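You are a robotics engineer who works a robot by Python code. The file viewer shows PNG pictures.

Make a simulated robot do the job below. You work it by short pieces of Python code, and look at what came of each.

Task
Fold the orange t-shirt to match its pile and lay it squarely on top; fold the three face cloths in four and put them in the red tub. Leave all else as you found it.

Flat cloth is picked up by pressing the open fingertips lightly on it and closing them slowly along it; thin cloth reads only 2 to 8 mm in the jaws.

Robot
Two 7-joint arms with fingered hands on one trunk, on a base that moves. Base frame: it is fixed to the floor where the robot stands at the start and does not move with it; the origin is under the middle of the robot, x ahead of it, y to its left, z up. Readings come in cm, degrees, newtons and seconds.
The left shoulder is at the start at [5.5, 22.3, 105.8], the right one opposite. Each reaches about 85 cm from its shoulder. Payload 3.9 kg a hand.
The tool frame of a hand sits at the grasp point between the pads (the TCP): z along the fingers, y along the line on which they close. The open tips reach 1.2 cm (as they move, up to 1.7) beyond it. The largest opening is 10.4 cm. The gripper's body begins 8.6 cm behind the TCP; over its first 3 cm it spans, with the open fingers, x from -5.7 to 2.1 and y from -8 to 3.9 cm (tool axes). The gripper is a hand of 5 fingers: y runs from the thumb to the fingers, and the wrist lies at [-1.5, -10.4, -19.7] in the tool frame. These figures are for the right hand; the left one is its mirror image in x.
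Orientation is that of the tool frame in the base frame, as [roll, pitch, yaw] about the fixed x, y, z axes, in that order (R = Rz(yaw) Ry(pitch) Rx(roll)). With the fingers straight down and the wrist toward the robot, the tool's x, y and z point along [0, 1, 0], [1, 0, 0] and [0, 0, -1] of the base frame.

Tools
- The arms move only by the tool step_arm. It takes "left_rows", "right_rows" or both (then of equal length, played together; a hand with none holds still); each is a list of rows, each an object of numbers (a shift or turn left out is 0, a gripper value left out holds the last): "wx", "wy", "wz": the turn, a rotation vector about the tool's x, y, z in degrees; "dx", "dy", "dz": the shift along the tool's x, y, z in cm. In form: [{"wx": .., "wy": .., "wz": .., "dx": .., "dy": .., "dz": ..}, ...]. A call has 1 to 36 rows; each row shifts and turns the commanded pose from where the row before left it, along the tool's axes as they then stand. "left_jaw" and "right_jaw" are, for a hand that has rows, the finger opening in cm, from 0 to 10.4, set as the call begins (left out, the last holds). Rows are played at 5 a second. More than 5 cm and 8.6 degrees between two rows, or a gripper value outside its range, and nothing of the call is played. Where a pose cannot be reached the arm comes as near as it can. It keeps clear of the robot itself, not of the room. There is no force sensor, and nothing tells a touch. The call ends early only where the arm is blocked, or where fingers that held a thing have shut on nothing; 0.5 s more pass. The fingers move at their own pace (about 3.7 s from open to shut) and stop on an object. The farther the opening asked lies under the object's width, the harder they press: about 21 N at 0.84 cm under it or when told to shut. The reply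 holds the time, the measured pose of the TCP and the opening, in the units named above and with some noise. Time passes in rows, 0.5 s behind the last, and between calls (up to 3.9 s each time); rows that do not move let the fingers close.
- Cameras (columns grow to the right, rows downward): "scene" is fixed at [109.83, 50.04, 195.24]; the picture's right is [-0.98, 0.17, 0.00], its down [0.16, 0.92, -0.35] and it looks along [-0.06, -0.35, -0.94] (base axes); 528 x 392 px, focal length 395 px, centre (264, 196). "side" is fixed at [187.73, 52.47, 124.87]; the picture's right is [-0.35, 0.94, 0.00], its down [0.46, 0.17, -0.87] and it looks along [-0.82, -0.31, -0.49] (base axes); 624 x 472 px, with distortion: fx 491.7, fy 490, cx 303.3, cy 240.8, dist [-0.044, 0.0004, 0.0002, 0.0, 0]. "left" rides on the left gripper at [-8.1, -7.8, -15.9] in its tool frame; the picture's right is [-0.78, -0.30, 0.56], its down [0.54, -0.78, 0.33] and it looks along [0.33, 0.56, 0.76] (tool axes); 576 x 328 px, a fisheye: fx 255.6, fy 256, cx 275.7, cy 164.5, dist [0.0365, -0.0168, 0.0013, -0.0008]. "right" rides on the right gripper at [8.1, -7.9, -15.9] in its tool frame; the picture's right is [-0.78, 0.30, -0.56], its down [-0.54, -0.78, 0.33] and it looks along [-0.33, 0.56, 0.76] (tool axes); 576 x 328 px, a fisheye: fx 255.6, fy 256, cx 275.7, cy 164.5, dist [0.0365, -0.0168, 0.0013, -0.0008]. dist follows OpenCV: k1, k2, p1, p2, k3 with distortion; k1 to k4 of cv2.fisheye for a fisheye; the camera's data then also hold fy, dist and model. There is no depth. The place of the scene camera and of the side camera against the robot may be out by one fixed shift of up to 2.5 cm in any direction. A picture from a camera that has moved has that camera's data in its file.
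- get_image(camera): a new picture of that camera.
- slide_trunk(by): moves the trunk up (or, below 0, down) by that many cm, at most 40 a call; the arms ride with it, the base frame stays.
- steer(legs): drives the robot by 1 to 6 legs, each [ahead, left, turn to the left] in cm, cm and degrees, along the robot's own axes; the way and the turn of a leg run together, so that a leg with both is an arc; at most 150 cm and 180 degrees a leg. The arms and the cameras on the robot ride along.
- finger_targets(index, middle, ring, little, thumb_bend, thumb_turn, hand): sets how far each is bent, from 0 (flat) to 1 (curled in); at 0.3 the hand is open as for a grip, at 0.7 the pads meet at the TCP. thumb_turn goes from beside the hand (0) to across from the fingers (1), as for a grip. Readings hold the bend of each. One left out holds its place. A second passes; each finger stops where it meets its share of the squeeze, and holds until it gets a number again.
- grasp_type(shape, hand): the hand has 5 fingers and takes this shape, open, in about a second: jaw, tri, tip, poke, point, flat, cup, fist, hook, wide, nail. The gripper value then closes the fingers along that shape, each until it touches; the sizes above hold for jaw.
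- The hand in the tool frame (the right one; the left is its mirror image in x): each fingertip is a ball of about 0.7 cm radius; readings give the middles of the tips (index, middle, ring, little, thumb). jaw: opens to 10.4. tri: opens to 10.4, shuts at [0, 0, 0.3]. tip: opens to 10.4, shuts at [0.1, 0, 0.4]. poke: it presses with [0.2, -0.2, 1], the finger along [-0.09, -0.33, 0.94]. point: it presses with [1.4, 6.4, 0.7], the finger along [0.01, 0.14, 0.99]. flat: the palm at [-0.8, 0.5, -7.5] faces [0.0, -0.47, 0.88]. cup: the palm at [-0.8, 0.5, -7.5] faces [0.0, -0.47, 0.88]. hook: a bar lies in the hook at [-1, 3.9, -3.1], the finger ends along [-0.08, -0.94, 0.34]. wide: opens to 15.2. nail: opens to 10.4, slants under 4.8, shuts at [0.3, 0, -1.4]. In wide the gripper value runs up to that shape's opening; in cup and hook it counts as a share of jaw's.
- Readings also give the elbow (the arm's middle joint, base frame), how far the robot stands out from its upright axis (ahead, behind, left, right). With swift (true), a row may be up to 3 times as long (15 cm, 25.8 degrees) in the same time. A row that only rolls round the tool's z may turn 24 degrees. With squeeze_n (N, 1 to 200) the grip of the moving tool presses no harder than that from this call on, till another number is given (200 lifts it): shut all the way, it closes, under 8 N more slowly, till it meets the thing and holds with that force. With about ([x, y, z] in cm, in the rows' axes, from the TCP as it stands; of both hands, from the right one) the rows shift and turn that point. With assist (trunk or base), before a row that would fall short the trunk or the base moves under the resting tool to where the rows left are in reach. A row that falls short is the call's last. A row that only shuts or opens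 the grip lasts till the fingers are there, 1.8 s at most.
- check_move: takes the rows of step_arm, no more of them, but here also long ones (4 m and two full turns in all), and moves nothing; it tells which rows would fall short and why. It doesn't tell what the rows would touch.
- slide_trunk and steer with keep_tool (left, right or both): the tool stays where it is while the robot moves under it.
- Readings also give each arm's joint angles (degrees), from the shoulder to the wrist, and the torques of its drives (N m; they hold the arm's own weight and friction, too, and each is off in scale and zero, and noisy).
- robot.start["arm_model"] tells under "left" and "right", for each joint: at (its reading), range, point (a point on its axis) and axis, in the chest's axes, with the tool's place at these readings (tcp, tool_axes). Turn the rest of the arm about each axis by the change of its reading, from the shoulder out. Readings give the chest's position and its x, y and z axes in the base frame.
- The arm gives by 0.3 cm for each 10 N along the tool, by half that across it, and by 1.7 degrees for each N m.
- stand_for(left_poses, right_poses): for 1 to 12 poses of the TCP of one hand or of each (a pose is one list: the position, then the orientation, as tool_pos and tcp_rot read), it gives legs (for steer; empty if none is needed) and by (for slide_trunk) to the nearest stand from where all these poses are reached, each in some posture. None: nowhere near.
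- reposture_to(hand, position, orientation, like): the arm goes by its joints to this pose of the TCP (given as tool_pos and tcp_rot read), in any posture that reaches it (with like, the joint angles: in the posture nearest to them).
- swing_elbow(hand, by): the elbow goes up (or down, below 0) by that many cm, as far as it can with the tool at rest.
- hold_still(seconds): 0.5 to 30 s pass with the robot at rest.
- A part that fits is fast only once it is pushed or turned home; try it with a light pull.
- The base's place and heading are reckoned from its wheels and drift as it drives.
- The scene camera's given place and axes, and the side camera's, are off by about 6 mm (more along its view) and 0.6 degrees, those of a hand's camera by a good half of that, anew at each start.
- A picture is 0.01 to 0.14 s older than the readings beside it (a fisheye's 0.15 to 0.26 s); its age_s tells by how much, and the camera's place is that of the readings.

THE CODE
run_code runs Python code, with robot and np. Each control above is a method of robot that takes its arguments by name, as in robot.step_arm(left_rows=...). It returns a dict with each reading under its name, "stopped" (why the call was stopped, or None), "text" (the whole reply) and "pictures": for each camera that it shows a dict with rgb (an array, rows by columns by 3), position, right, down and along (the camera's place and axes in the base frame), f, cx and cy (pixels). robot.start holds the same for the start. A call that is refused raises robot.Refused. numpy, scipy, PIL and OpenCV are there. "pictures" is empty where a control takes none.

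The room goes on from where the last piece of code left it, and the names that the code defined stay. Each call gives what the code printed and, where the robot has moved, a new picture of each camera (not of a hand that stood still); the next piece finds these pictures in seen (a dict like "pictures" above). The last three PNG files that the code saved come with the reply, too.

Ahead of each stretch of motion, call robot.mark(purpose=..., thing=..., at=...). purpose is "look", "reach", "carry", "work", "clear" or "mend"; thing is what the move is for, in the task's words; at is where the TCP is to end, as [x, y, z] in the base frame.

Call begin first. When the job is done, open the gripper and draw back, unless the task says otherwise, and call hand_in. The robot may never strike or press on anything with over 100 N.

Request:
begin()

```text
The code runs in /workdir/runs/start0.
t: 0.0
left_tool_pos: [57.35, 16.92, 93.6]
left_tcp_rot: [-179.9, 0.0, 90.1]
left_grip_width: 10.37
left_shape: jaw
left_bend: [0.3, 0.3, 0.3, 0.3, 0.3, 0.97]
left_fingertips: [[-0.71, 5.79, 0.23], [1.1, 5.85, 0.43], [2.83, 5.95, 0.01], [4.31, 5.67, -1.92], [-0.01, -5.88, 0.22]]
left_joint angles: [81.5, 36.3, -51.8, 103.5, 49.6, -97.8, 49.6]
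left_joint torques: [13.78, -0.05, 5.0, 1.6, -0.52, 0.45, -0.01]
left_elbow: [31.9, 40.4, 98.8]
right_tool_pos: [43.4, -33.94, 90.97]
right_tcp_rot: [-179.8, -0.1, 90.0]
right_grip_width: 10.37
right_shape: jaw
right_bend: [0.3, 0.3, 0.3, 0.3, 0.3, 0.97]
right_fingertips: [[0.59, 5.82, 0.32], [-1.13, 5.82, 0.46], [-2.8, 5.96, 0.03], [-4.32, 5.69, -1.91], [0.01, -5.89, 0.12]]
right_joint angles: [2.3, 132.2, -5.9, 129.2, 78.9, -28.0, 61.5]
right_joint torques: [6.07, 8.48, 4.76, -4.21, -0.34, 0.4, -0.02]
right_elbow: [10.0, -46.7, 127.3]
trunk travel left (down, up): [-18.2, 21.0]
robot x, y, heading: [0.13, 0.2, -0.0]
stands out: [65.0, 42.0, 48.0, 55.0]
chest position: [1.71, -0.07, 106.4]
chest axes: [[0.9874, 0.0001, -0.1581], [0.0, 1.0, 0.0006], [0.1581, -0.0006, 0.9874]]
at 0 s; pictures: scene, right, left, side
```

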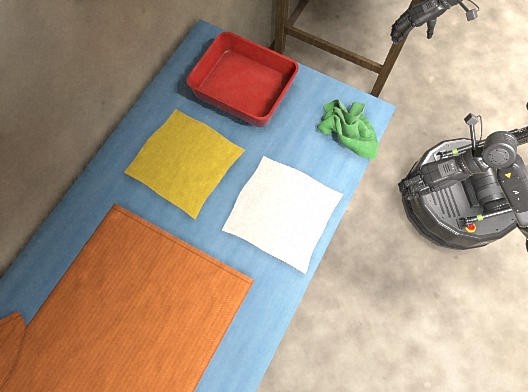

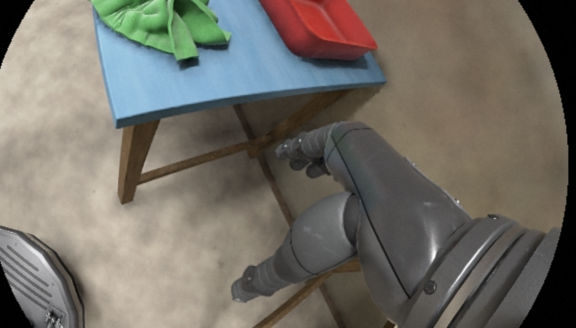

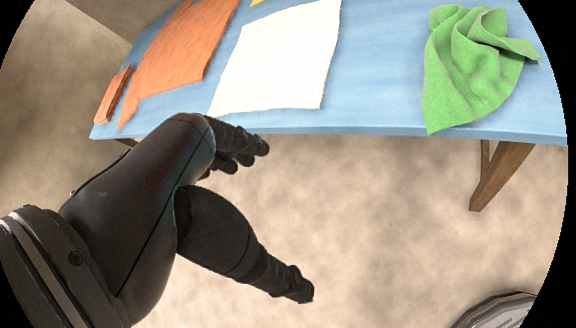

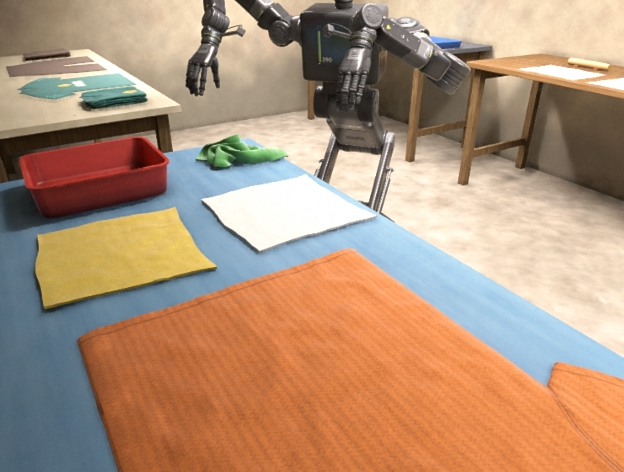

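```python
import numpy as np, cv2
from PIL import Image
S=robot.start
print(S.keys())
for k,v in S['pictures'].items():
    print(k,{a:(b if a!='rgb' else b.shape) for a,b in v.items()})
print(S['arm_model'])
def save(name,rgb,s=2):
    Image.fromarray(cv2.resize(rgb,None,fx=s,fy=s,interpolation=cv2.INTER_CUBIC)).save(name)
save('a.png',S['pictures']['scene']['rgb'],3)
save('b.png',S['pictures']['side']['rgb'],2)
save('c.png',S['pictures']['left']['rgb'],3)
print([m for m in dir(robot) if not m.startswith('_')])
```

```text
dict_keys(['stopped', 'text', 't', 'left_tool_pos', 'left_tcp_rot', 'left_grip_width', 'left_shape', 'left_bend', 'left_fingertips', 'left_joint angles', 'left_joint torques', 'left_elbow', 'right_tool_pos', 'right_tcp_rot', 'right_grip_width', 'right_shape', 'right_bend', 'right_fingertips', 'right_joint angles', 'right_joint torques', 'right_elbow', 'trunk travel left (down, up)', 'robot x, y, heading', 'stands out', 'chest position', 'chest axes', 'pictures', 'arm_model'])
scene {'position': array([109.83,  50.04, 195.24]), 'right': array([-0.9848,  0.1736,  0.    ]), 'down': array([ 0.1625,  0.9222, -0.351 ]), 'along': array([-0.0609, -0.3457, -0.9364]), 'f': 395.3, 'cx': 264.0, 'cy': 196.0, 'age_s': 0.119, 'rgb': (392, 528, 3)}
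right {'position': array([ 35.57, -25.9 , 106.9 ]), 'right': array([ 0.297 , -0.7775,  0.5545]), 'down': array([-0.7778, -0.5338, -0.3318]), 'along': array([ 0.5539, -0.3327, -0.7632]), 'f': 255.6, 'cx': 275.7, 'cy': 164.5, 'fy': 256.0, 'dist': array([ 0.0365, -0.0168,  0.0013, -0.0008]), 'model': 'fisheye', 'age_s': 0.19, 'rgb': (328, 576, 3)}
left {'position': array([ 49.54,   8.79, 109.48]), 'right': array([-0.297 , -0.776 , -0.5564]), 'down': array([-0.7775,  0.5348, -0.3308]), 'along': array([ 0.5543,  0.3343, -0.7623]), 'f': 255.6, 'cx': 275.7, 'cy': 164.5, 'fy': 256.0, 'dist': array([ 0.0365, -0.0168,  0.0013, -0.0008]), 'model': 'fisheye', 'age_s': 0.215, 'rgb': (328, 576, 3)}
side {'position': array([187.73,  52.47, 124.87]), 'right': array([-0.3505,  0.9366,  0.    ]), 'down': array([ 0.4554,  0.1704, -0.8738]), 'along': array([-0.8184, -0.3063, -0.4862]), 'f': 491.7, 'cx': 303.3, 'cy': 240.8, 'fy': 490.0, 'dist': array([-0.044 ,  0.0004,  0.0002,  0.    ,  0.    ]), 'model': 'radial', 'age_s': 0.093, 'rgb': (472, 624, 3)}
{'left': {'at': [81.51, 36.31, -51.8, 103.55, 49.62, -97.78, 49.65], 'range': [[-66.0, 170.0], [-23.0, 147.0], [-147.0, 147.0], [2.0, 144.0], [-164.0, 164.0], [-115.0, 115.0], [-172.0, 172.0]], 'point': [[3.84, 15.42, 0.03], [3.84, 22.37, 0.03], [11.67, 28.19, -1.13], [31.06, 40.5, -2.76], [36.24, 34.06, 2.66], [43.41, 18.55, 14.1], [47.37, 18.55, 10.28]], 'axis': [[-0.0001, -1.0, 0.0006], [0.1463, 0.0006, 0.9892], [-0.7972, -0.592, 0.1182], [0.2472, -0.4989, -0.8307], [-0.3486, 0.7541, -0.5566], [-0.5285, -0.6486, -0.5477], [-0.7197, 0.0001, 0.6943]], 'slides': [False, False, False, False, False, False, False], 'tcp': [56.82, 17.04, -3.74], 'tool_axes': [[-0.0009, 1.0, -0.0012], [0.9876, 0.0011, 0.157], [0.157, -0.001, -0.9876]]}, 'right': {'at':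 [2.26, 132.24, -5.9, 129.15, 78.89, -27.99, 61.52], 'range': [[-66.0, 170.0], [-23.0, 147.0], [-147.0, 147.0], [2.0, 144.0], [-164.0, 164.0], [-115.0, 115.0], [-172.0, 172.0]], 'point': [[3.83, -15.29, 0.05], [3.83, -22.24, 0.06], [3.56, -29.51, 6.66], [4.92, -46.61, 22.01], [13.79, -43.85, 18.64], [30.05, -35.34, 9.35], [34.0, -35.34, 5.53]], 'axis': [[-0.0001, -1.0, 0.0006], [-0.9992, 0.0001, -0.041], [-0.0276, -0.7399, 0.6722], [0.0725, 0.6692, 0.7395], [0.7905, 0.4135, -0.4517], [0.6107, -0.477, 0.6321], [0.7196, 0.0011, -0.6944]], 'slides': [False, False, False, False, False, False, False], 'tcp': [43.45, -33.82, -8.49], 'tool_axes': [[-0.0007, 1.0, 0.0008], [0.9876, 0.0006, 0.1568], [0.1568, 0.0009, -0.9876]]}}
['Refused', 'start']
at 0 s; pictures: a.png, b.png, c.png
```

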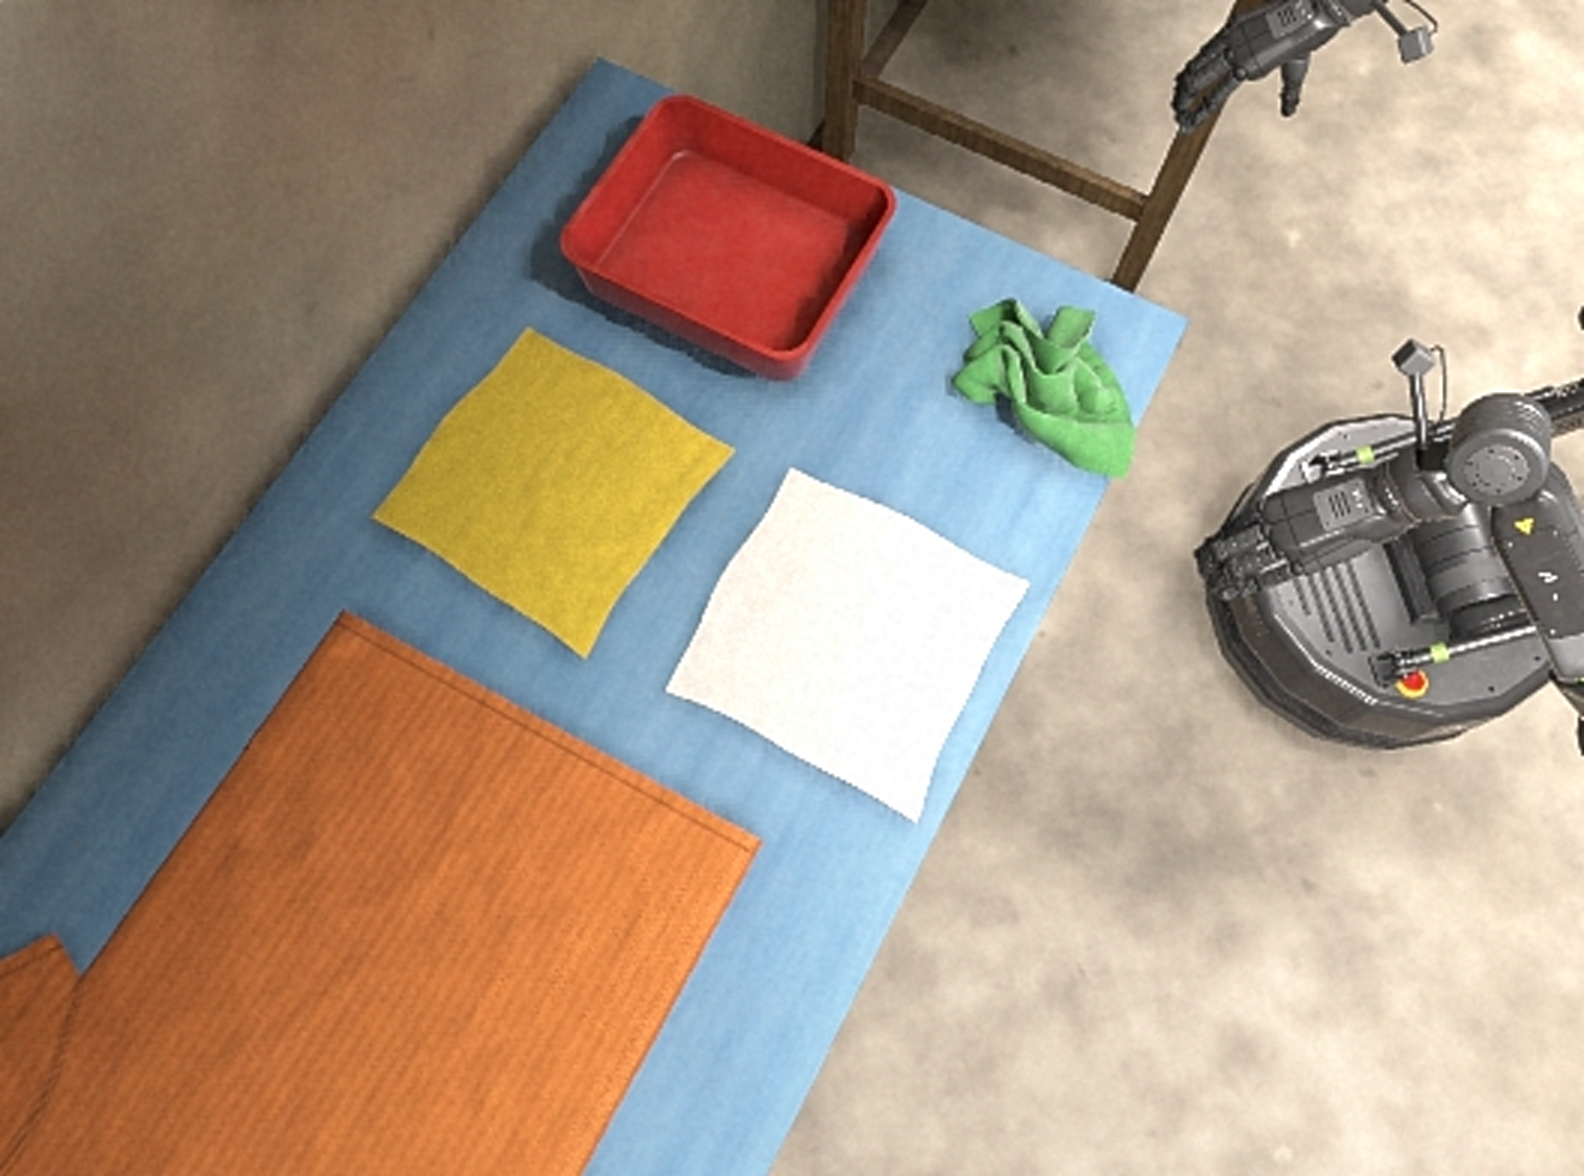

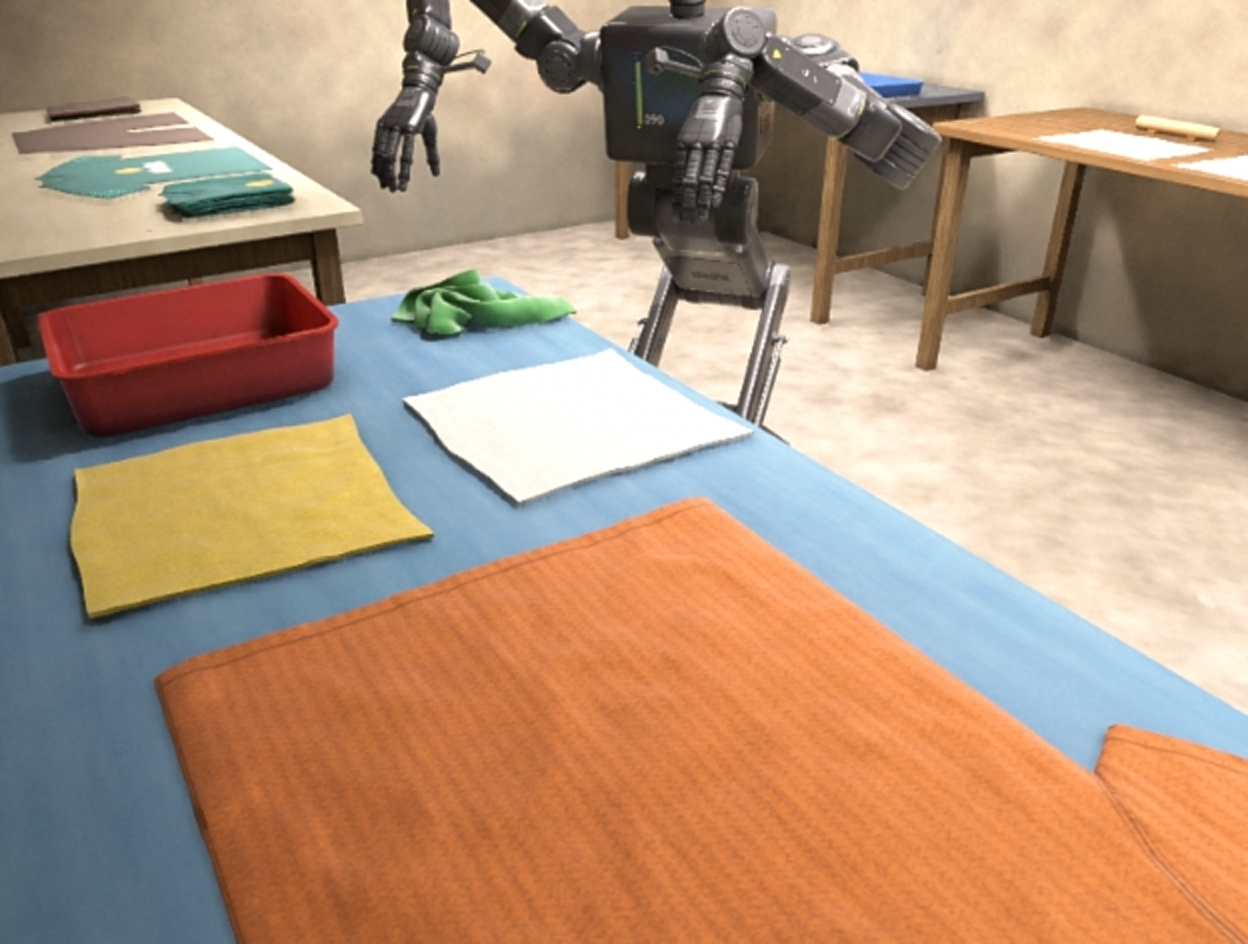

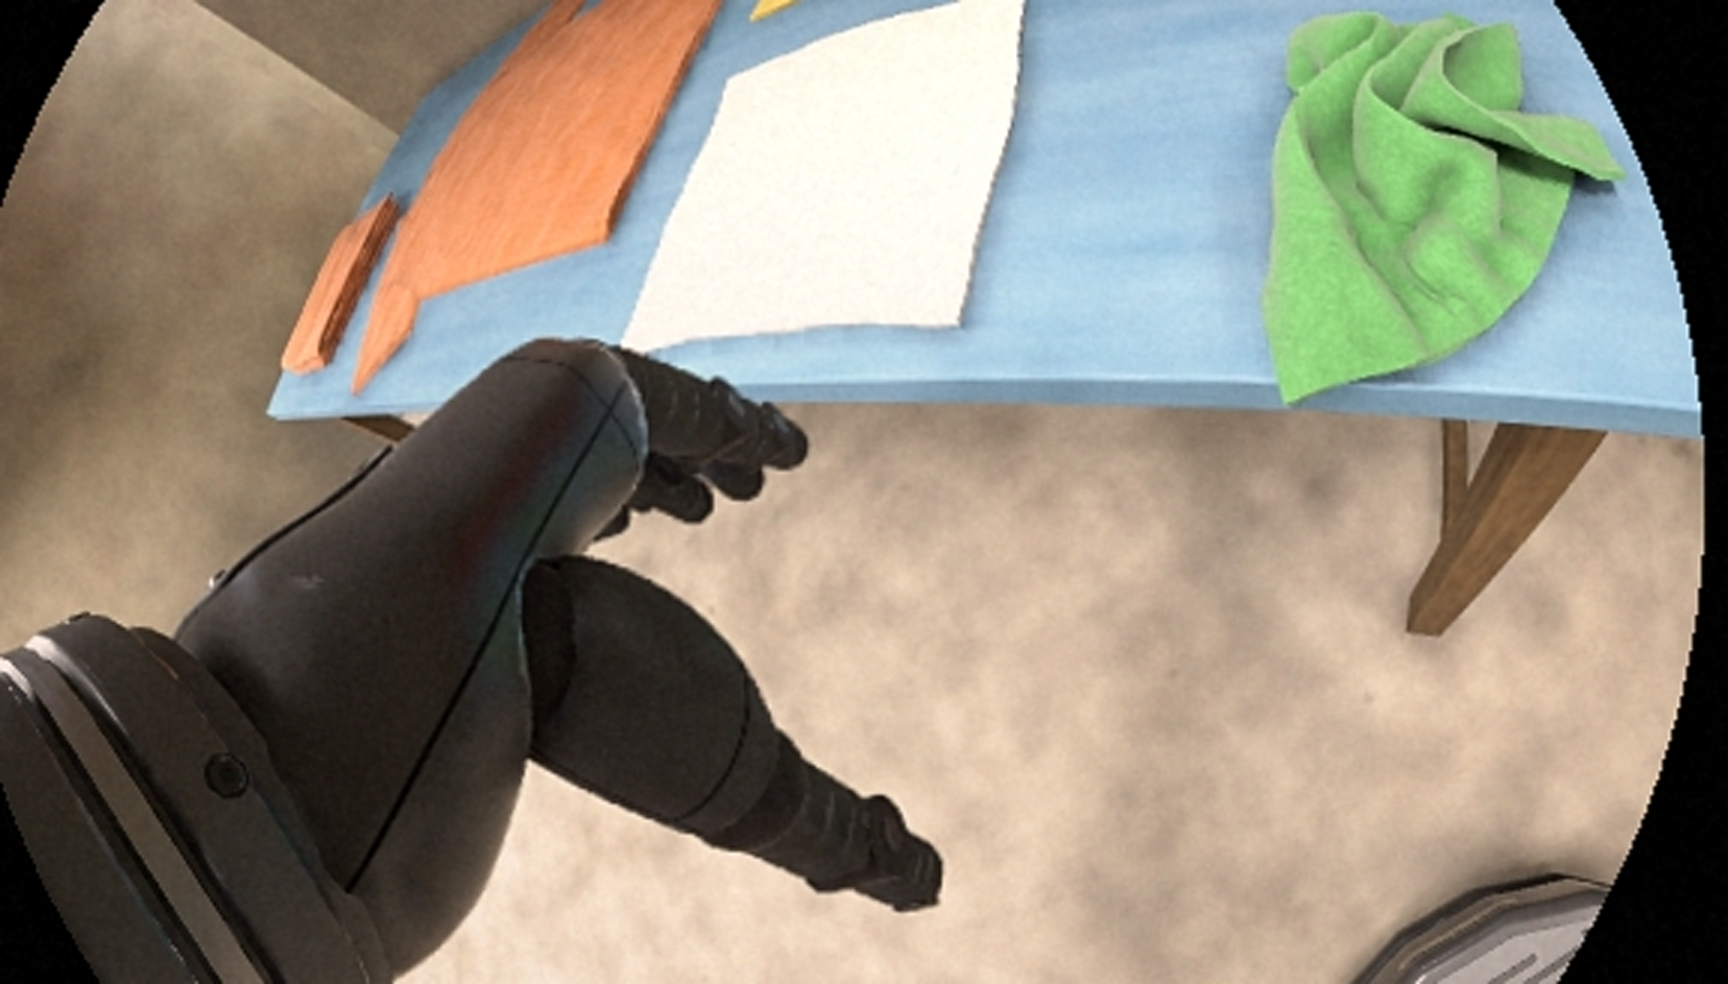

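```python
from scipy.spatial.transform import Rotation as Rot
from scipy.optimize import least_squares
def camR(c): 
    M=np.array([c['right'],c['down'],c['along']],float)
    U,_,V=np.linalg.svd(M); return U@V
def proj(c,P):
    P=np.atleast_2d(np.asarray(P,float))
    q=(P-c['position'])@camR(c).T
    fx=c['f']; fy=c.get('fy',fx); m=c.get('model')
    if m=='fisheye':
        r=np.hypot(q[:,0],q[:,1])+1e-12; th=np.arctan2(r,q[:,2]); k=c['dist']
        td=th*(1+k[0]*th**2+k[1]*th**4+k[2]*th**6+k[3]*th**8)
        td=np.where(th<1.45,td,10)
        x=q[:,0]/r*td; y=q[:,1]/r*td
    else:
        z=np.where(q[:,2]>1e-3,q[:,2],1e-3)
        x=q[:,0]/z; y=q[:,1]/z
        if m=='radial':
            k1,k2,p1,p2,k3=c['dist']; r2=x*x+y*y
            d=1+k1*r2+k2*r2**2+k3*r2**3
            d=np.where(r2<3,d,10)
            x,y=x*d+2*p1*x*y+p2*(r2+2*x*x), y*d+p1*(r2+2*y*y)+2*p2*x*y
    return np.c_[fx*x+c['cx'],fy*y+c['cy']]
def ray(c,uv):
    fx=c['f']; fy=c.get('fy',fx); m=c.get('model')
    x=(uv[0]-c['cx'])/fx; y=(uv[1]-c['cy'])/fy
    if m=='fisheye':
        td=np.hypot(x,y)+1e-12; th=td; k=c['dist']
        for i in range(30): th=td/(1+k[0]*th**2+k[1]*th**4+k[2]*th**6+k[3]*th**8)
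        d=np.array([x/td*np.sin(th),y/td*np.sin(th),np.cos(th)])
    else:
        if m=='radial':
            k1,k2,p1,p2,k3=c['dist']; x0,y0=x,y
            for i in range(30):
                r2=x*x+y*y; dd=1+k1*r2+k2*r2**2+k3*r2**3
                x,y=(x0-2*p1*x*y-p2*(r2+2*x*x))/dd,(y0-p1*(r2+2*y*y)-2*p2*x*y)/dd
        d=np.array([x,y,1.]); d/=np.linalg.norm(d)
    return camR(c).T@d
def hit(c,uv,z):
    d=ray(c,uv); p=np.array(c['position'],float); return p+d*(z-p[2])/d[2]
def tri(obs):
    A=np.zeros((3,3)); b=np.zeros(3)
    for c,uv in obs:
        d=ray(c,uv); M=np.eye(3)-np.outer(d,d); A+=M; b+=M@c['position']
    P=np.linalg.solve(A,b)
    return P,[np.round(proj(c,P)[0]-uv,1) for c,uv in obs]
P0=S['pictures']
def u(x,y,s): return np.array([(x+.5)/s-.5,(y+.5)/s-.5])
feat={
'w_nr':{'scene':u(1030,582,3),'side':u(612,349,2),'left':u(960,325,3)},
'w_nl':{'scene':u(918,822,3),'side':u(752,431,2)},
'w_fl':{'scene':u(666,690,3),'side':u(520,501,2),'left':u(729,77,3)},
'w_fr':{'scene':u(791,467,3),'side':u(404,399,2)},
'y_nr':{'scene':u(735,450,3),'side':u(351,414,2)},
'y_nl':{'scene':u(586,658,3),'side':u(433,535,2),'left':u(751,20,3)},
'y_fl':{'scene':u(373,517,3),'side':u(89,614,2)},
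'y_fr':{'scene':u(528,327,3),'side':u(75,468,2)},
's_n':{'scene':u(761,843,3),'side':u(703,497,2),'left':u(608,240,3)},
's_f':{'scene':u(344,611,3),'side':u(156,678,2)},
'tab':{'scene':u(1188,321,3),'side':u(499,276,2),'right':np.array([116.,120.])},
'g':{'scene':u(1128,477,3),'side':u(577,313,2),'left':u(1287,404,3)},
}
for k,v in feat.items():
    P,r=tri([(P0[c],uv) for c,uv in v.items()]); print(k,P.round(1),r)
    if len(v)==3:
        ks=list(v)
        for i in (0,1):
            P,r=tri([(P0[c],v[c]) for c in (ks[i],ks[2])]); print('    ',ks[i],ks[2],P.round(1),r)
save('a.png',P0['right']['rgb'],3)
```

```text
w_nr [76.9 11.3 78.5] [array([2.3, 2.2]), array([-1.3,  0.8]), array([ 0.8, -4.4])]
     scene left [77.1 11.1 78. ] [array([1.3, 2.2]), array([ 2.6, -4.3])]
     side left [76.4 11.7 78.5] [array([0.7, 0.1]), array([ 0.7, -0.9])]
w_nl [94.4 33.6 78.9] [array([0.5, 1.4]), array([-2. , -0.4])]
w_fl [116.6  16.5  79. ] [array([1.1, 2.4]), array([-3.6, -1.1]), array([ 0.2, -0.3])]
     scene left [116.7  16.2  79.1] [array([0.6, 1.4]), array([ 0.8, -1.5])]
     side left [116.5  16.9  78.9] [array([-1.5, -0.5]), array([-0.5,  0.9])]
w_fr [99.7 -6.1 78.8] [array([1.2, 2.2]), array([-3.4, -1.2])]
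y_nr [105.4  -9.3  78.9] [array([1.1, 1.8]), array([-3. , -1.1])]
y_nl [124.3  11.7  78.8] [array([0.9, 2.5]), array([-3.3, -1.5]), array([ 0.6, -0.5])]
     scene left [124.4  11.4  79. ] [array([0.6, 1.6]), array([ 0.8, -1.5])]
     side left [124.3  12.1  78.7] [array([-1.1, -0.5]), array([-0.2,  0.7])]
y_fl [144.6  -8.   79. ] [array([1.7, 2. ]), array([-5.4, -1.6])]
y_fr [126.1 -28.8  78.9] [array([1.6, 2. ]), array([-4.3, -1.5])]
s_n [109.6  33.   78.7] [array([1.4, 1.7]), array([0.7, 0.3]), array([ 1.3, -2.5])]
     scene left [109.6  33.1  78.6] [array([1.4, 2. ]), array([ 1.2, -2.3])]
     side left [109.1  33.2  78.6] [array([ 2.2, -0.2]), array([ 1.1, -1.1])]
s_f [148.3   2.   78.5] [array([1.7, 2.1]), array([-5.8, -1.6])]
tab [ 50.1 -17.6  77.1] [array([3.6, 1.4]), array([-0.1,  0.8]), array([ 9.4, -2.8])]
     scene right [ 50.2 -17.6  76.7] [array([3., 2.]), array([ 9.6, -1.3])]
     side right [ 49.2 -17.4  77.2] [array([ 1.6, -0.2]), array([4.1, 0.7])]
g [63.2  0.8 77.6] [array([1.9, 1.8]), array([-1.5,  0.4]), array([ 0.5, -3.6])]
     scene left [63.3  0.4 76.9] [array([0.7, 1.7]), array([ 2.6, -3.6])]
     side left [62.9  1.2 77.6] [array([0.1, 0. ]), array([ 0.1, -0.2])]
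at 0 s; pictures: a.png
```

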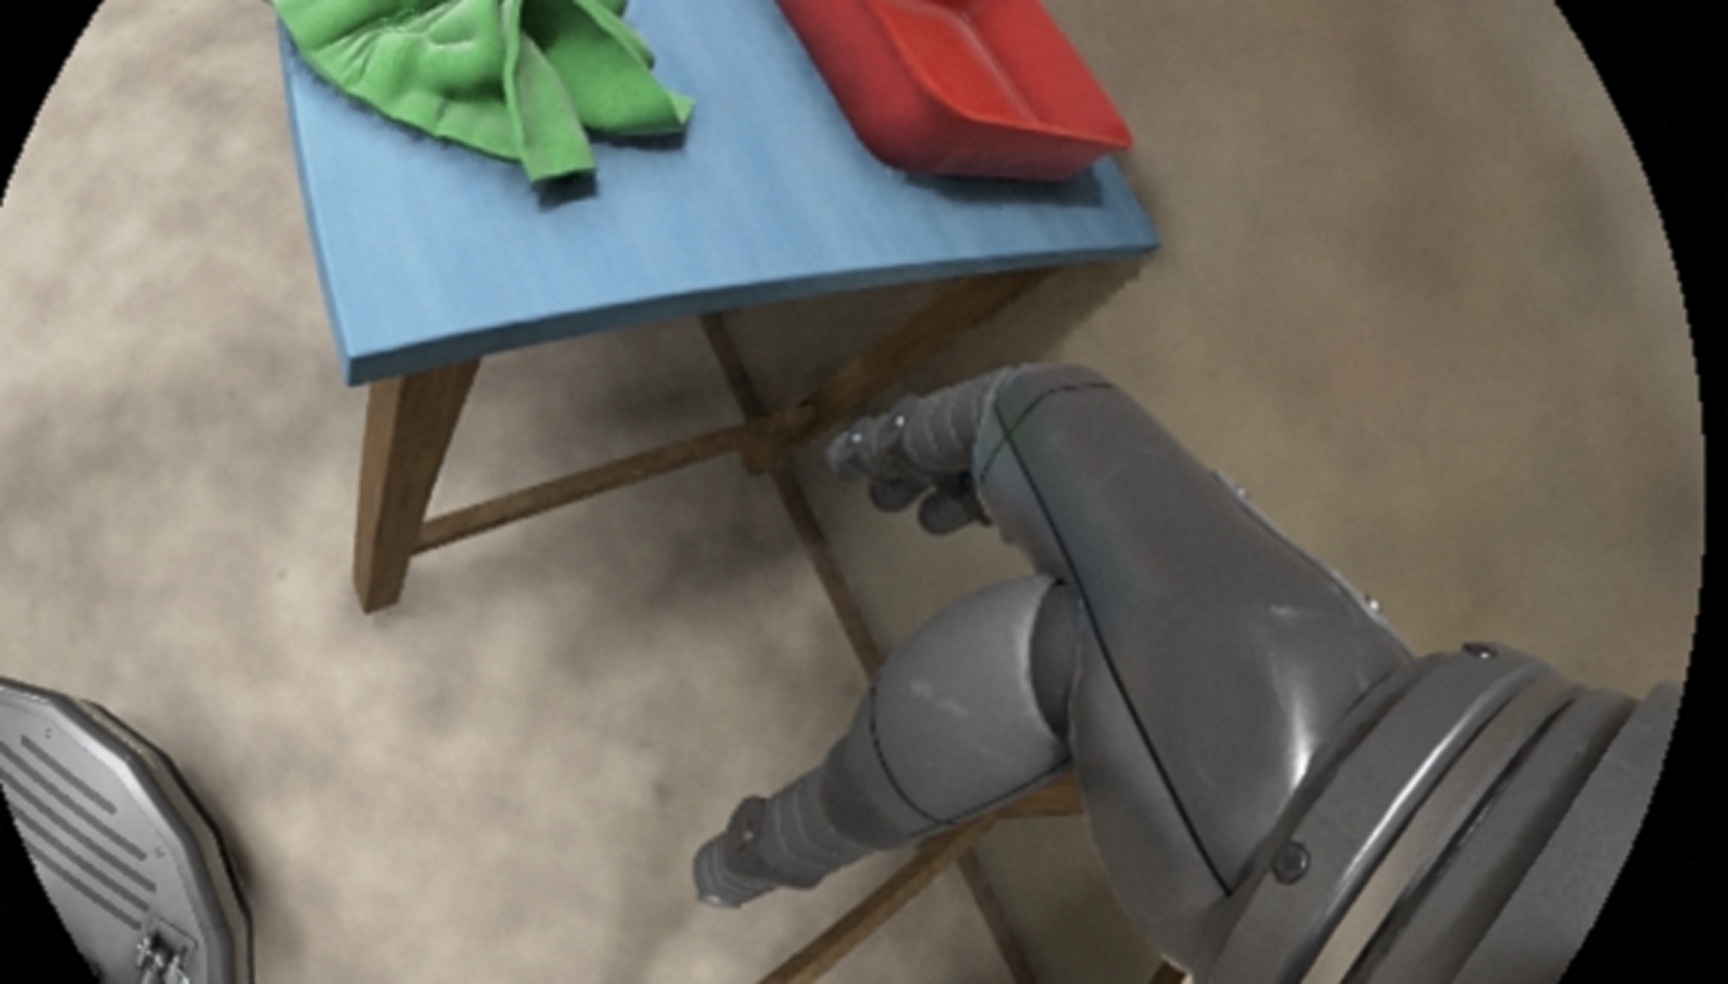

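```python
def RT(r,h): return Rot.from_euler('xyz',r[h+'_tcp_rot'],degrees=True).as_matrix()
def tips(r,h): return np.array(r[h+'_tool_pos'])+np.array(r[h+'_fingertips'])@RT(r,h).T
def crop(c,box,s,pts=None,gain=1.0):
    x0,y0,x1,y1=box
    im=c['rgb'][y0:y1,x0:x1]
    if gain!=1: im=(255*(im/255.)**(1/gain)).astype(np.uint8)
    im=cv2.resize(im,None,fx=s,fy=s,interpolation=cv2.INTER_CUBIC).copy()
    if pts is not None:
        for p in proj(c,pts):
            q=((p-[x0,y0]+.5)*s-.5)
            cv2.circle(im,(int(round(q[0])),int(round(q[1]))),3,(255,0,0),-1)
    return im
T=np.r_[tips(S,'left'),tips(S,'right')]
print(T.round(1)); print(proj(P0['scene'],T).round(1)); print(proj(P0['side'],T).round(1))
Image.fromarray(np.hstack([crop(P0['scene'],(380,0,460,80),9,T,1.5),crop(P0['scene'],(380,140,460,220),9,T,1.5)])).save('a.png')
Image.fromarray(np.hstack([crop(P0['side'],(165,40,245,120),9,T,1.5),crop(P0['side'],(315,40,395,120),9,T,1.5)])).save('b.png')
Image.fromarray(np.vstack([crop(P0['left'],(180,100,380,328),3,T[:5],1.5),crop(P0['right'],(180,100,380,328),3,T[5:],1.5)])).save('c.png')
```

```text
[[ 63.1  16.2  93.4]
 [ 63.2  18.   93.2]
 [ 63.3  19.8  93.6]
 [ 63.   21.2  95.5]
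 [ 51.5  16.9  93.4]
 [ 49.2 -33.3  90.6]
 [ 49.2 -35.1  90.5]
 [ 49.4 -36.7  90.9]
 [ 49.1 -38.3  92.9]
 [ 37.5 -33.9  90.9]]
[[408.2 185.2]
 [409.7 191.4]
 [411.8 196.7]
 [417.  199.1]
 [449.2 180.6]
 [401.   44.4]
 [399.3  40.6]
 [397.9  35.8]
 [399.2  27.8]
 [434.7  37.6]]
[[340.4 106.3]
 [346.9 107.7]
 [353.3 106.8]
 [359.5  99.5]
 [354.6  97. ]
 [203.8  91.9]
 [199.2  92. ]
 [194.3  90.4]
 [190.   83.8]
 [220.   84. ]]
at 0 s; pictures: a.png, b.png, c.png
```

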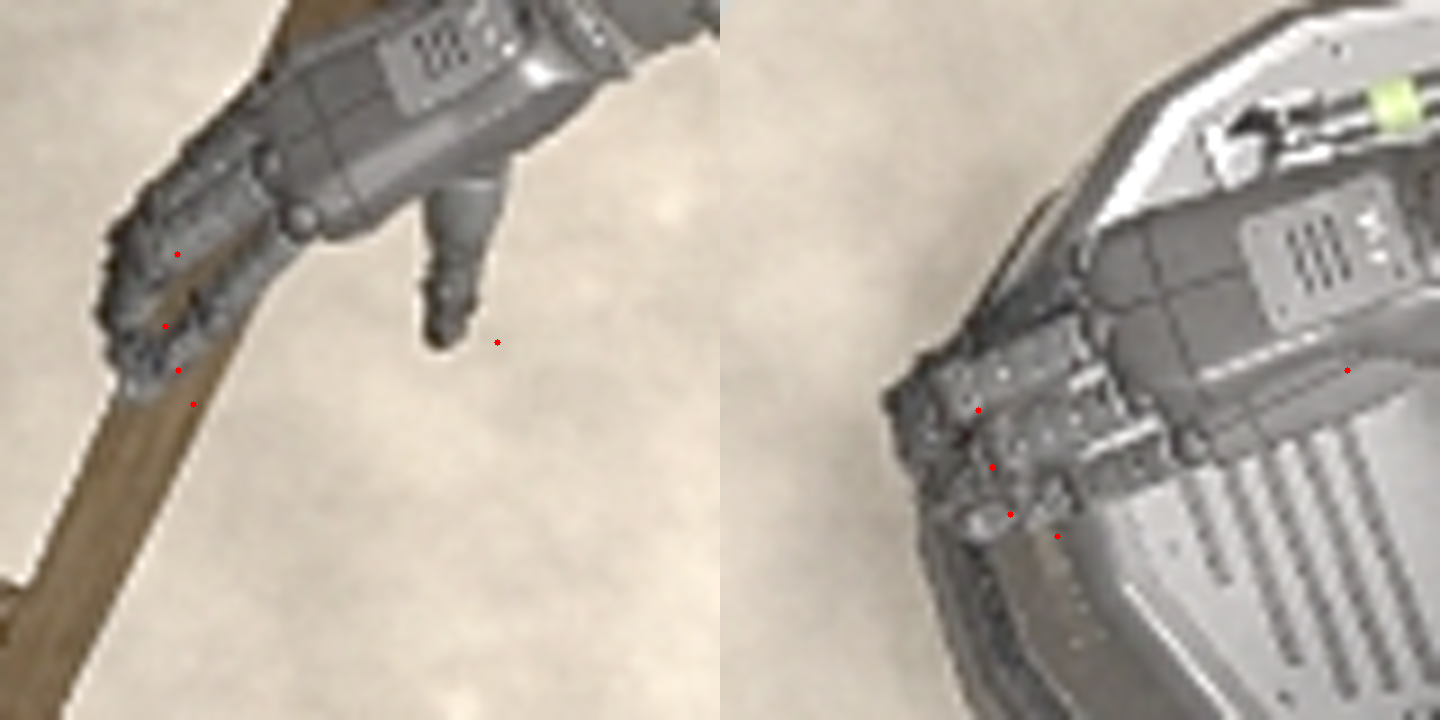

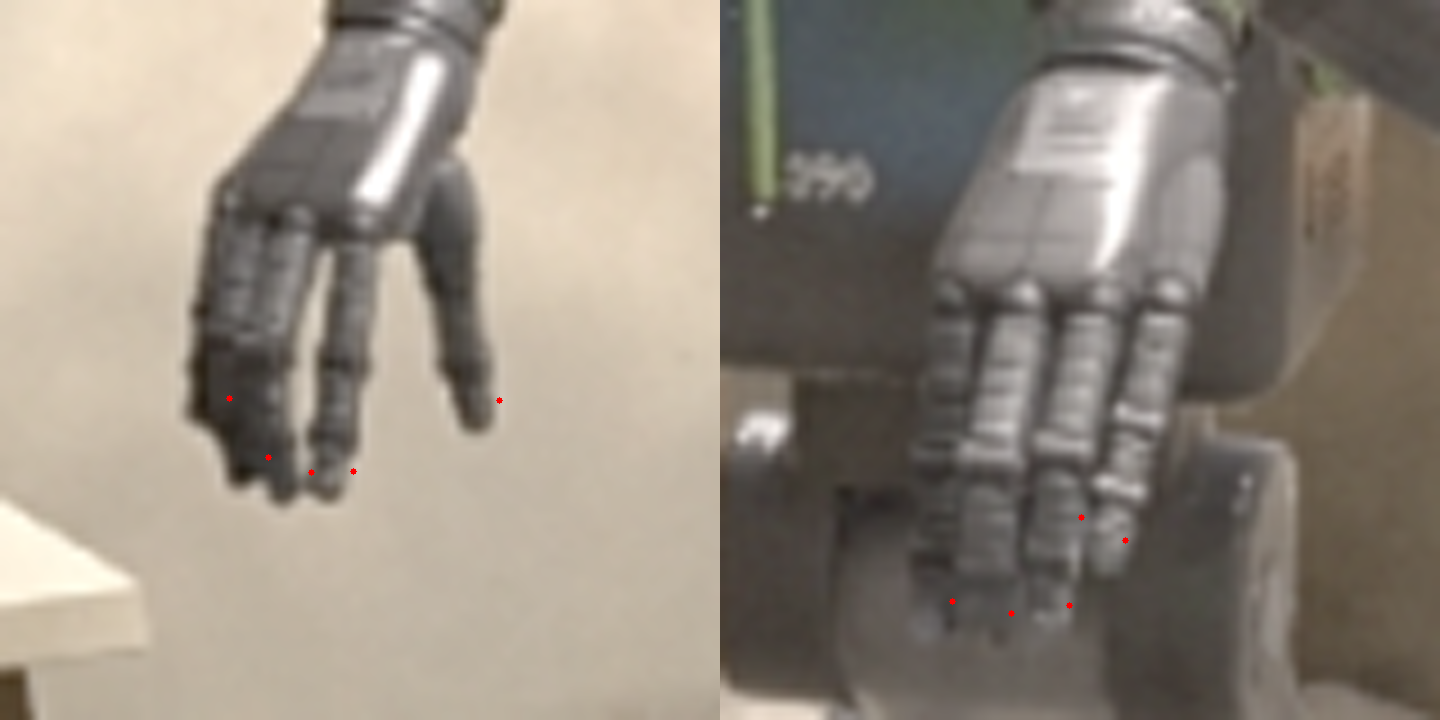

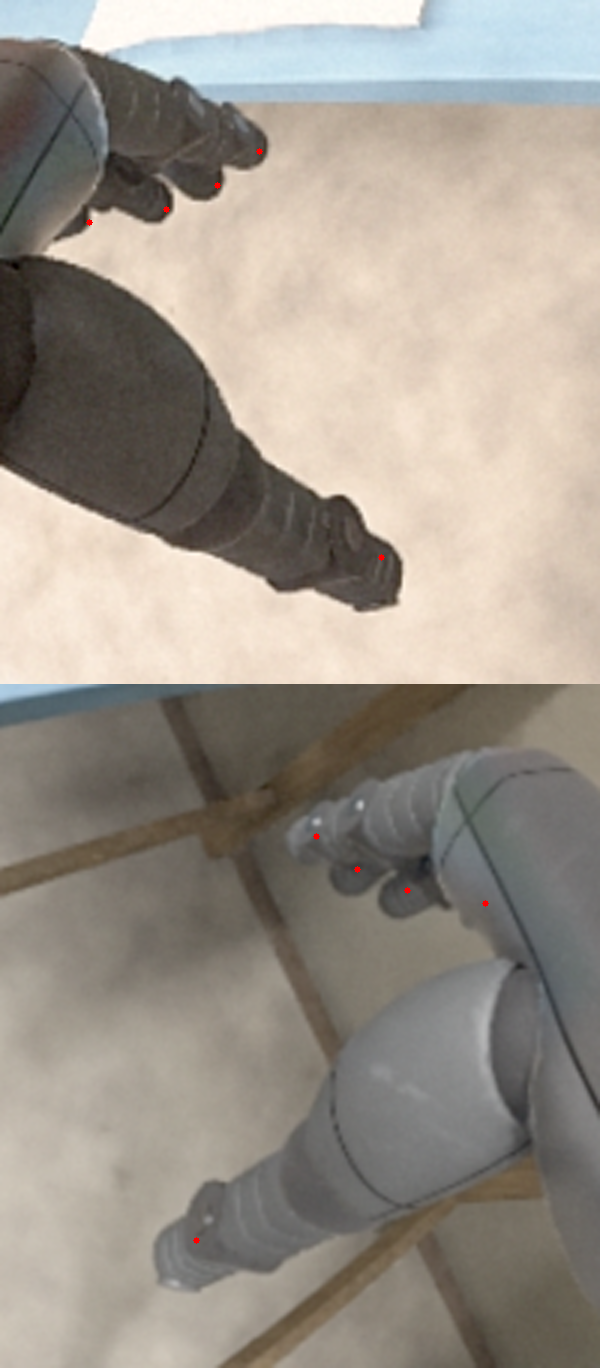

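```python
def cu(x,y,box,s): return np.array([box[0]+(x+.5)/s-.5,box[1]+(y+.5)/s-.5])
CN=['scene','side','left','right']
CAL={k:np.zeros(6) for k in CN}
def fixcam(c,name,cal=None):
    p=(CAL if cal is None else cal)[name]
    R=camR(c); d=dict(c)
    d['position']=np.array(c['position'],float)+R.T@p[:3]
    R2=Rot.from_rotvec(np.radians(p[3:])).as_matrix()@R
    d['right'],d['down'],d['along']=R2
    return d
# known-point observations: (camname, cam, uv, P, sigma)
KN=[]
for nm,box,s,lst in [('scene',(380,0),9,[(9,443,330),(5,138,385)]),
  ('side',(165,40),9,[(9,476,414),(5,326,482),(6,283,485),(7,240,470)]),
  ('side',(315,40),9,[(3,387,555),(2,328,610),(1,265,620),(0,210,612)]),
  ('left',(180,100),3,[(0,249,148),(1,203,181),(2,153,203),(4,376,575)]),
  ('right',(180,100),3,[(5,307,159),(6,350,191),(7,399,214),(9,180,574)])]:
    for i,x,y in lst: KN.append((nm,P0[nm],cu(x,y,box,s),T[i],1.0 if nm in('scene','side') else 2.5))
feat['tab']['right']=u(349,359,3)
feat['tab2']={'scene':u(599,57,3),'right':u(1159,241,3)}
FE={k:[(c,P0[c],uv) for c,uv in v.items()] for k,v in feat.items()}
PLANE={k:0.6 for k in FE if k[:2] in('w_','y_')}; PLANE.update({'tab':0,'tab2':0})
def bundle(verbose=True):
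    keys=list(FE)
    X0=np.array([tri([(fixcam(c,n),uv) for n,c,uv in FE[k]])[0] for k in keys])
    def unpack(x):
        return {n:x[6*i:6*i+6] for i,n in enumerate(CN)},x[24:27],x[27],x[28:].reshape(-1,3)
    def res(x):
        cal,sh,zt,X=unpack(x); r=[]
        for n in CN:
            p=cal[n]
            if n in('scene','side'):
                r+=list((p[:3]-camR(P0[n])@sh)/np.array([.4,.4,.7])); r+=list(p[3:]/.45)
            else: r+=list(p[:3]/.25); r+=list(p[3:]/.3)
        r+=list(sh/1.2)
        for n,c,uv,P,s in KN: r+=list((proj(fixcam(c,n,cal),P)[0]-uv)/s)
        for k,Pk in zip(keys,X):
            for n,c,uv in FE[k]: r+=list((proj(fixcam(c,n,cal),Pk)[0]-uv)/0.7)
            if k in PLANE: r.append((Pk[2]-zt-PLANE[k])/0.2)
        return np.array(r)
    x0=np.r_[np.concatenate([CAL[n] for n in CN]),0,0,0,78,X0.ravel()]
    o=least_squares(res,x0,loss='soft_l1')
    cal,sh,zt,X=unpack(o.x)
    cov=np.linalg.inv(o.jac.T@o.jac)
    for n in CN: CAL[n]=cal[n].copy()
    if verbose:
        print({n:CAL[n].round(2) for n in CN},sh.round(2),'zt',zt,'+-',cov[27,27]**.5,'cost',o.cost,len(o.fun))
        for k,Pk in zip(keys,X): print(k,Pk.round(1))
    return zt,dict(zip(keys,X))
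zt,XF=bundle()
```

```text
{'scene': array([ 0.54,  0.06,  0.08,  0.36, -0.66,  0.17]), 'side': array([ 0.25, -0.28,  0.34, -0.06, -0.14, -0.18]), 'left': array([ 0.2 , -0.02,  0.63,  0.35, -0.15, -0.11]), 'right': array([ 0.17, -0.24,  0.06, -0.05, -0.31, -0.29])} [-0.49  0.11  0.02] zt 77.85778413737673 +- 0.19254710709042885 cost 17.342133734610222 137
w_nr [75.7 11.8 78.6]
w_nl [92.6 34.1 78.5]
w_fl [115.   16.8  78.5]
w_fr [98.1 -5.6 78.5]
y_nr [103.9  -8.9  78.5]
y_nl [122.8  12.   78.3]
y_fl [143.2  -7.6  78.5]
y_fr [124.6 -28.3  78.5]
s_n [108.   33.1  78.3]
s_f [146.9   2.4  77.9]
tab [ 49.4 -17.   77.7]
g [62.4  1.6 78.2]
tab2 [112.  -66.1  77.9]
at 0 s; pictures: none, as the robot has not moved
```

```python
ZT=77.9
TH=np.radians(-38.1); TO=np.array([49.4,-17.0])
def T2B(p):
    p=np.asarray(p,float); c,s=np.cos(TH),np.sin(TH)
    q=p.copy(); q[...,0]=TO[0]+c*p[...,0]-s*p[...,1]; q[...,1]=TO[1]+s*p[...,0]+c*p[...,1]; return q
def B2T(p):
    p=np.asarray(p,float); c,s=np.cos(TH),np.sin(TH)
    q=p.copy(); x=p[...,0]-TO[0]; y=p[...,1]-TO[1]; q[...,0]=c*x+s*y; q[...,1]=-s*x+c*y; return q
def topmap(c,ar,br,s=6,z=None,grid=10,pts=None,gain=1.0):
    # up = +a (into table), left = +b
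    z=ZT+0.5 if z is None else z
    A=ar[1]-(np.arange(int((ar[1]-ar[0])*s))+.5)/s; B=br[1]-(np.arange(int((br[1]-br[0])*s))+.5)/s
    AA,BB=np.meshgrid(A,B,indexing='ij')
    P=T2B(np.stack([AA,BB,np.full_like(AA,z)],-1)).reshape(-1,3)
    uv=proj(c,P).reshape(AA.shape+(2,)).astype(np.float32)
    im=cv2.remap(c['rgb'],uv[...,0],uv[...,1],cv2.INTER_CUBIC)
    if gain!=1: im=(255*(im/255.)**(1/gain)).astype(np.uint8)
    im=im.copy()
    if grid:
        ov=im.copy()
        for a in np.arange(np.ceil(ar[0]/grid)*grid,ar[1],grid):
            y=int((ar[1]-a)*s); cv2.line(ov,(0,y),(im.shape[1],y),(0,0,0),1)
        for b in np.arange(np.ceil(br[0]/grid)*grid,br[1],grid):
            x=int((br[1]-b)*s); cv2.line(ov,(x,0),(x,im.shape[0]),(0,0,0),1)
        im=cv2.addWeighted(im,.75,ov,.25,0)
        for a in np.arange(np.ceil(ar[0]/grid)*grid,ar[1],grid):
            y=int((ar[1]-a)*s); cv2.putText(im,'%d'%a,(2,y-2),0,.45,(255,0,255),1)
        for b in np.arange(np.ceil(br[0]/grid)*grid,br[1],grid):
            x=int((br[1]-b)*s); cv2.putText(im,'%d'%b,(x+2,12),0,.45,(255,0,255),1)
    if pts is not None:
        for p in pts: cv2.circle(im,(int((br[1]-p[1])*s),int((ar[1]-p[0])*s)),3,(255,0,0),-1)
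    return im
def sv(n,im): Image.fromarray(im).save(n)
C0={n:fixcam(P0[n],n) for n in CN}
sv('a.png',topmap(C0['scene'],(-10,90),(-10,160),9))
sv('b.png',topmap(C0['side'],(-10,90),(-10,160),9))
sv('c.png',topmap(C0['left'],(-10,90),(-10,240),6))
for k in XF: print(k,B2T(XF[k]).round(1))
print('robot',B2T([0,0,0]))
```

```text
w_nr [ 2.9 38.9 78.6]
w_nl [ 2.5 66.9 78.5]
w_fl [30.8 67.1 78.5]
w_fr [31.3 39.  78.5]
y_nr [37.9 40.  78.5]
y_nl [39.9 68.1 78.3]
y_fl [68.  65.3 78.5]
y_fr [66.1 37.5 78.5]
s_n [15.2 75.6 78.3]
s_f [64.8 75.4 77.9]
tab [ 0.  -0.  77.7]
g [-1.2 22.6 78.2]
tab2 [79.6 -0.  77.9]
robot [-49.36419996 -17.10367686   0.        ]
at 0 s; pictures: a.png, b.png, c.png
```

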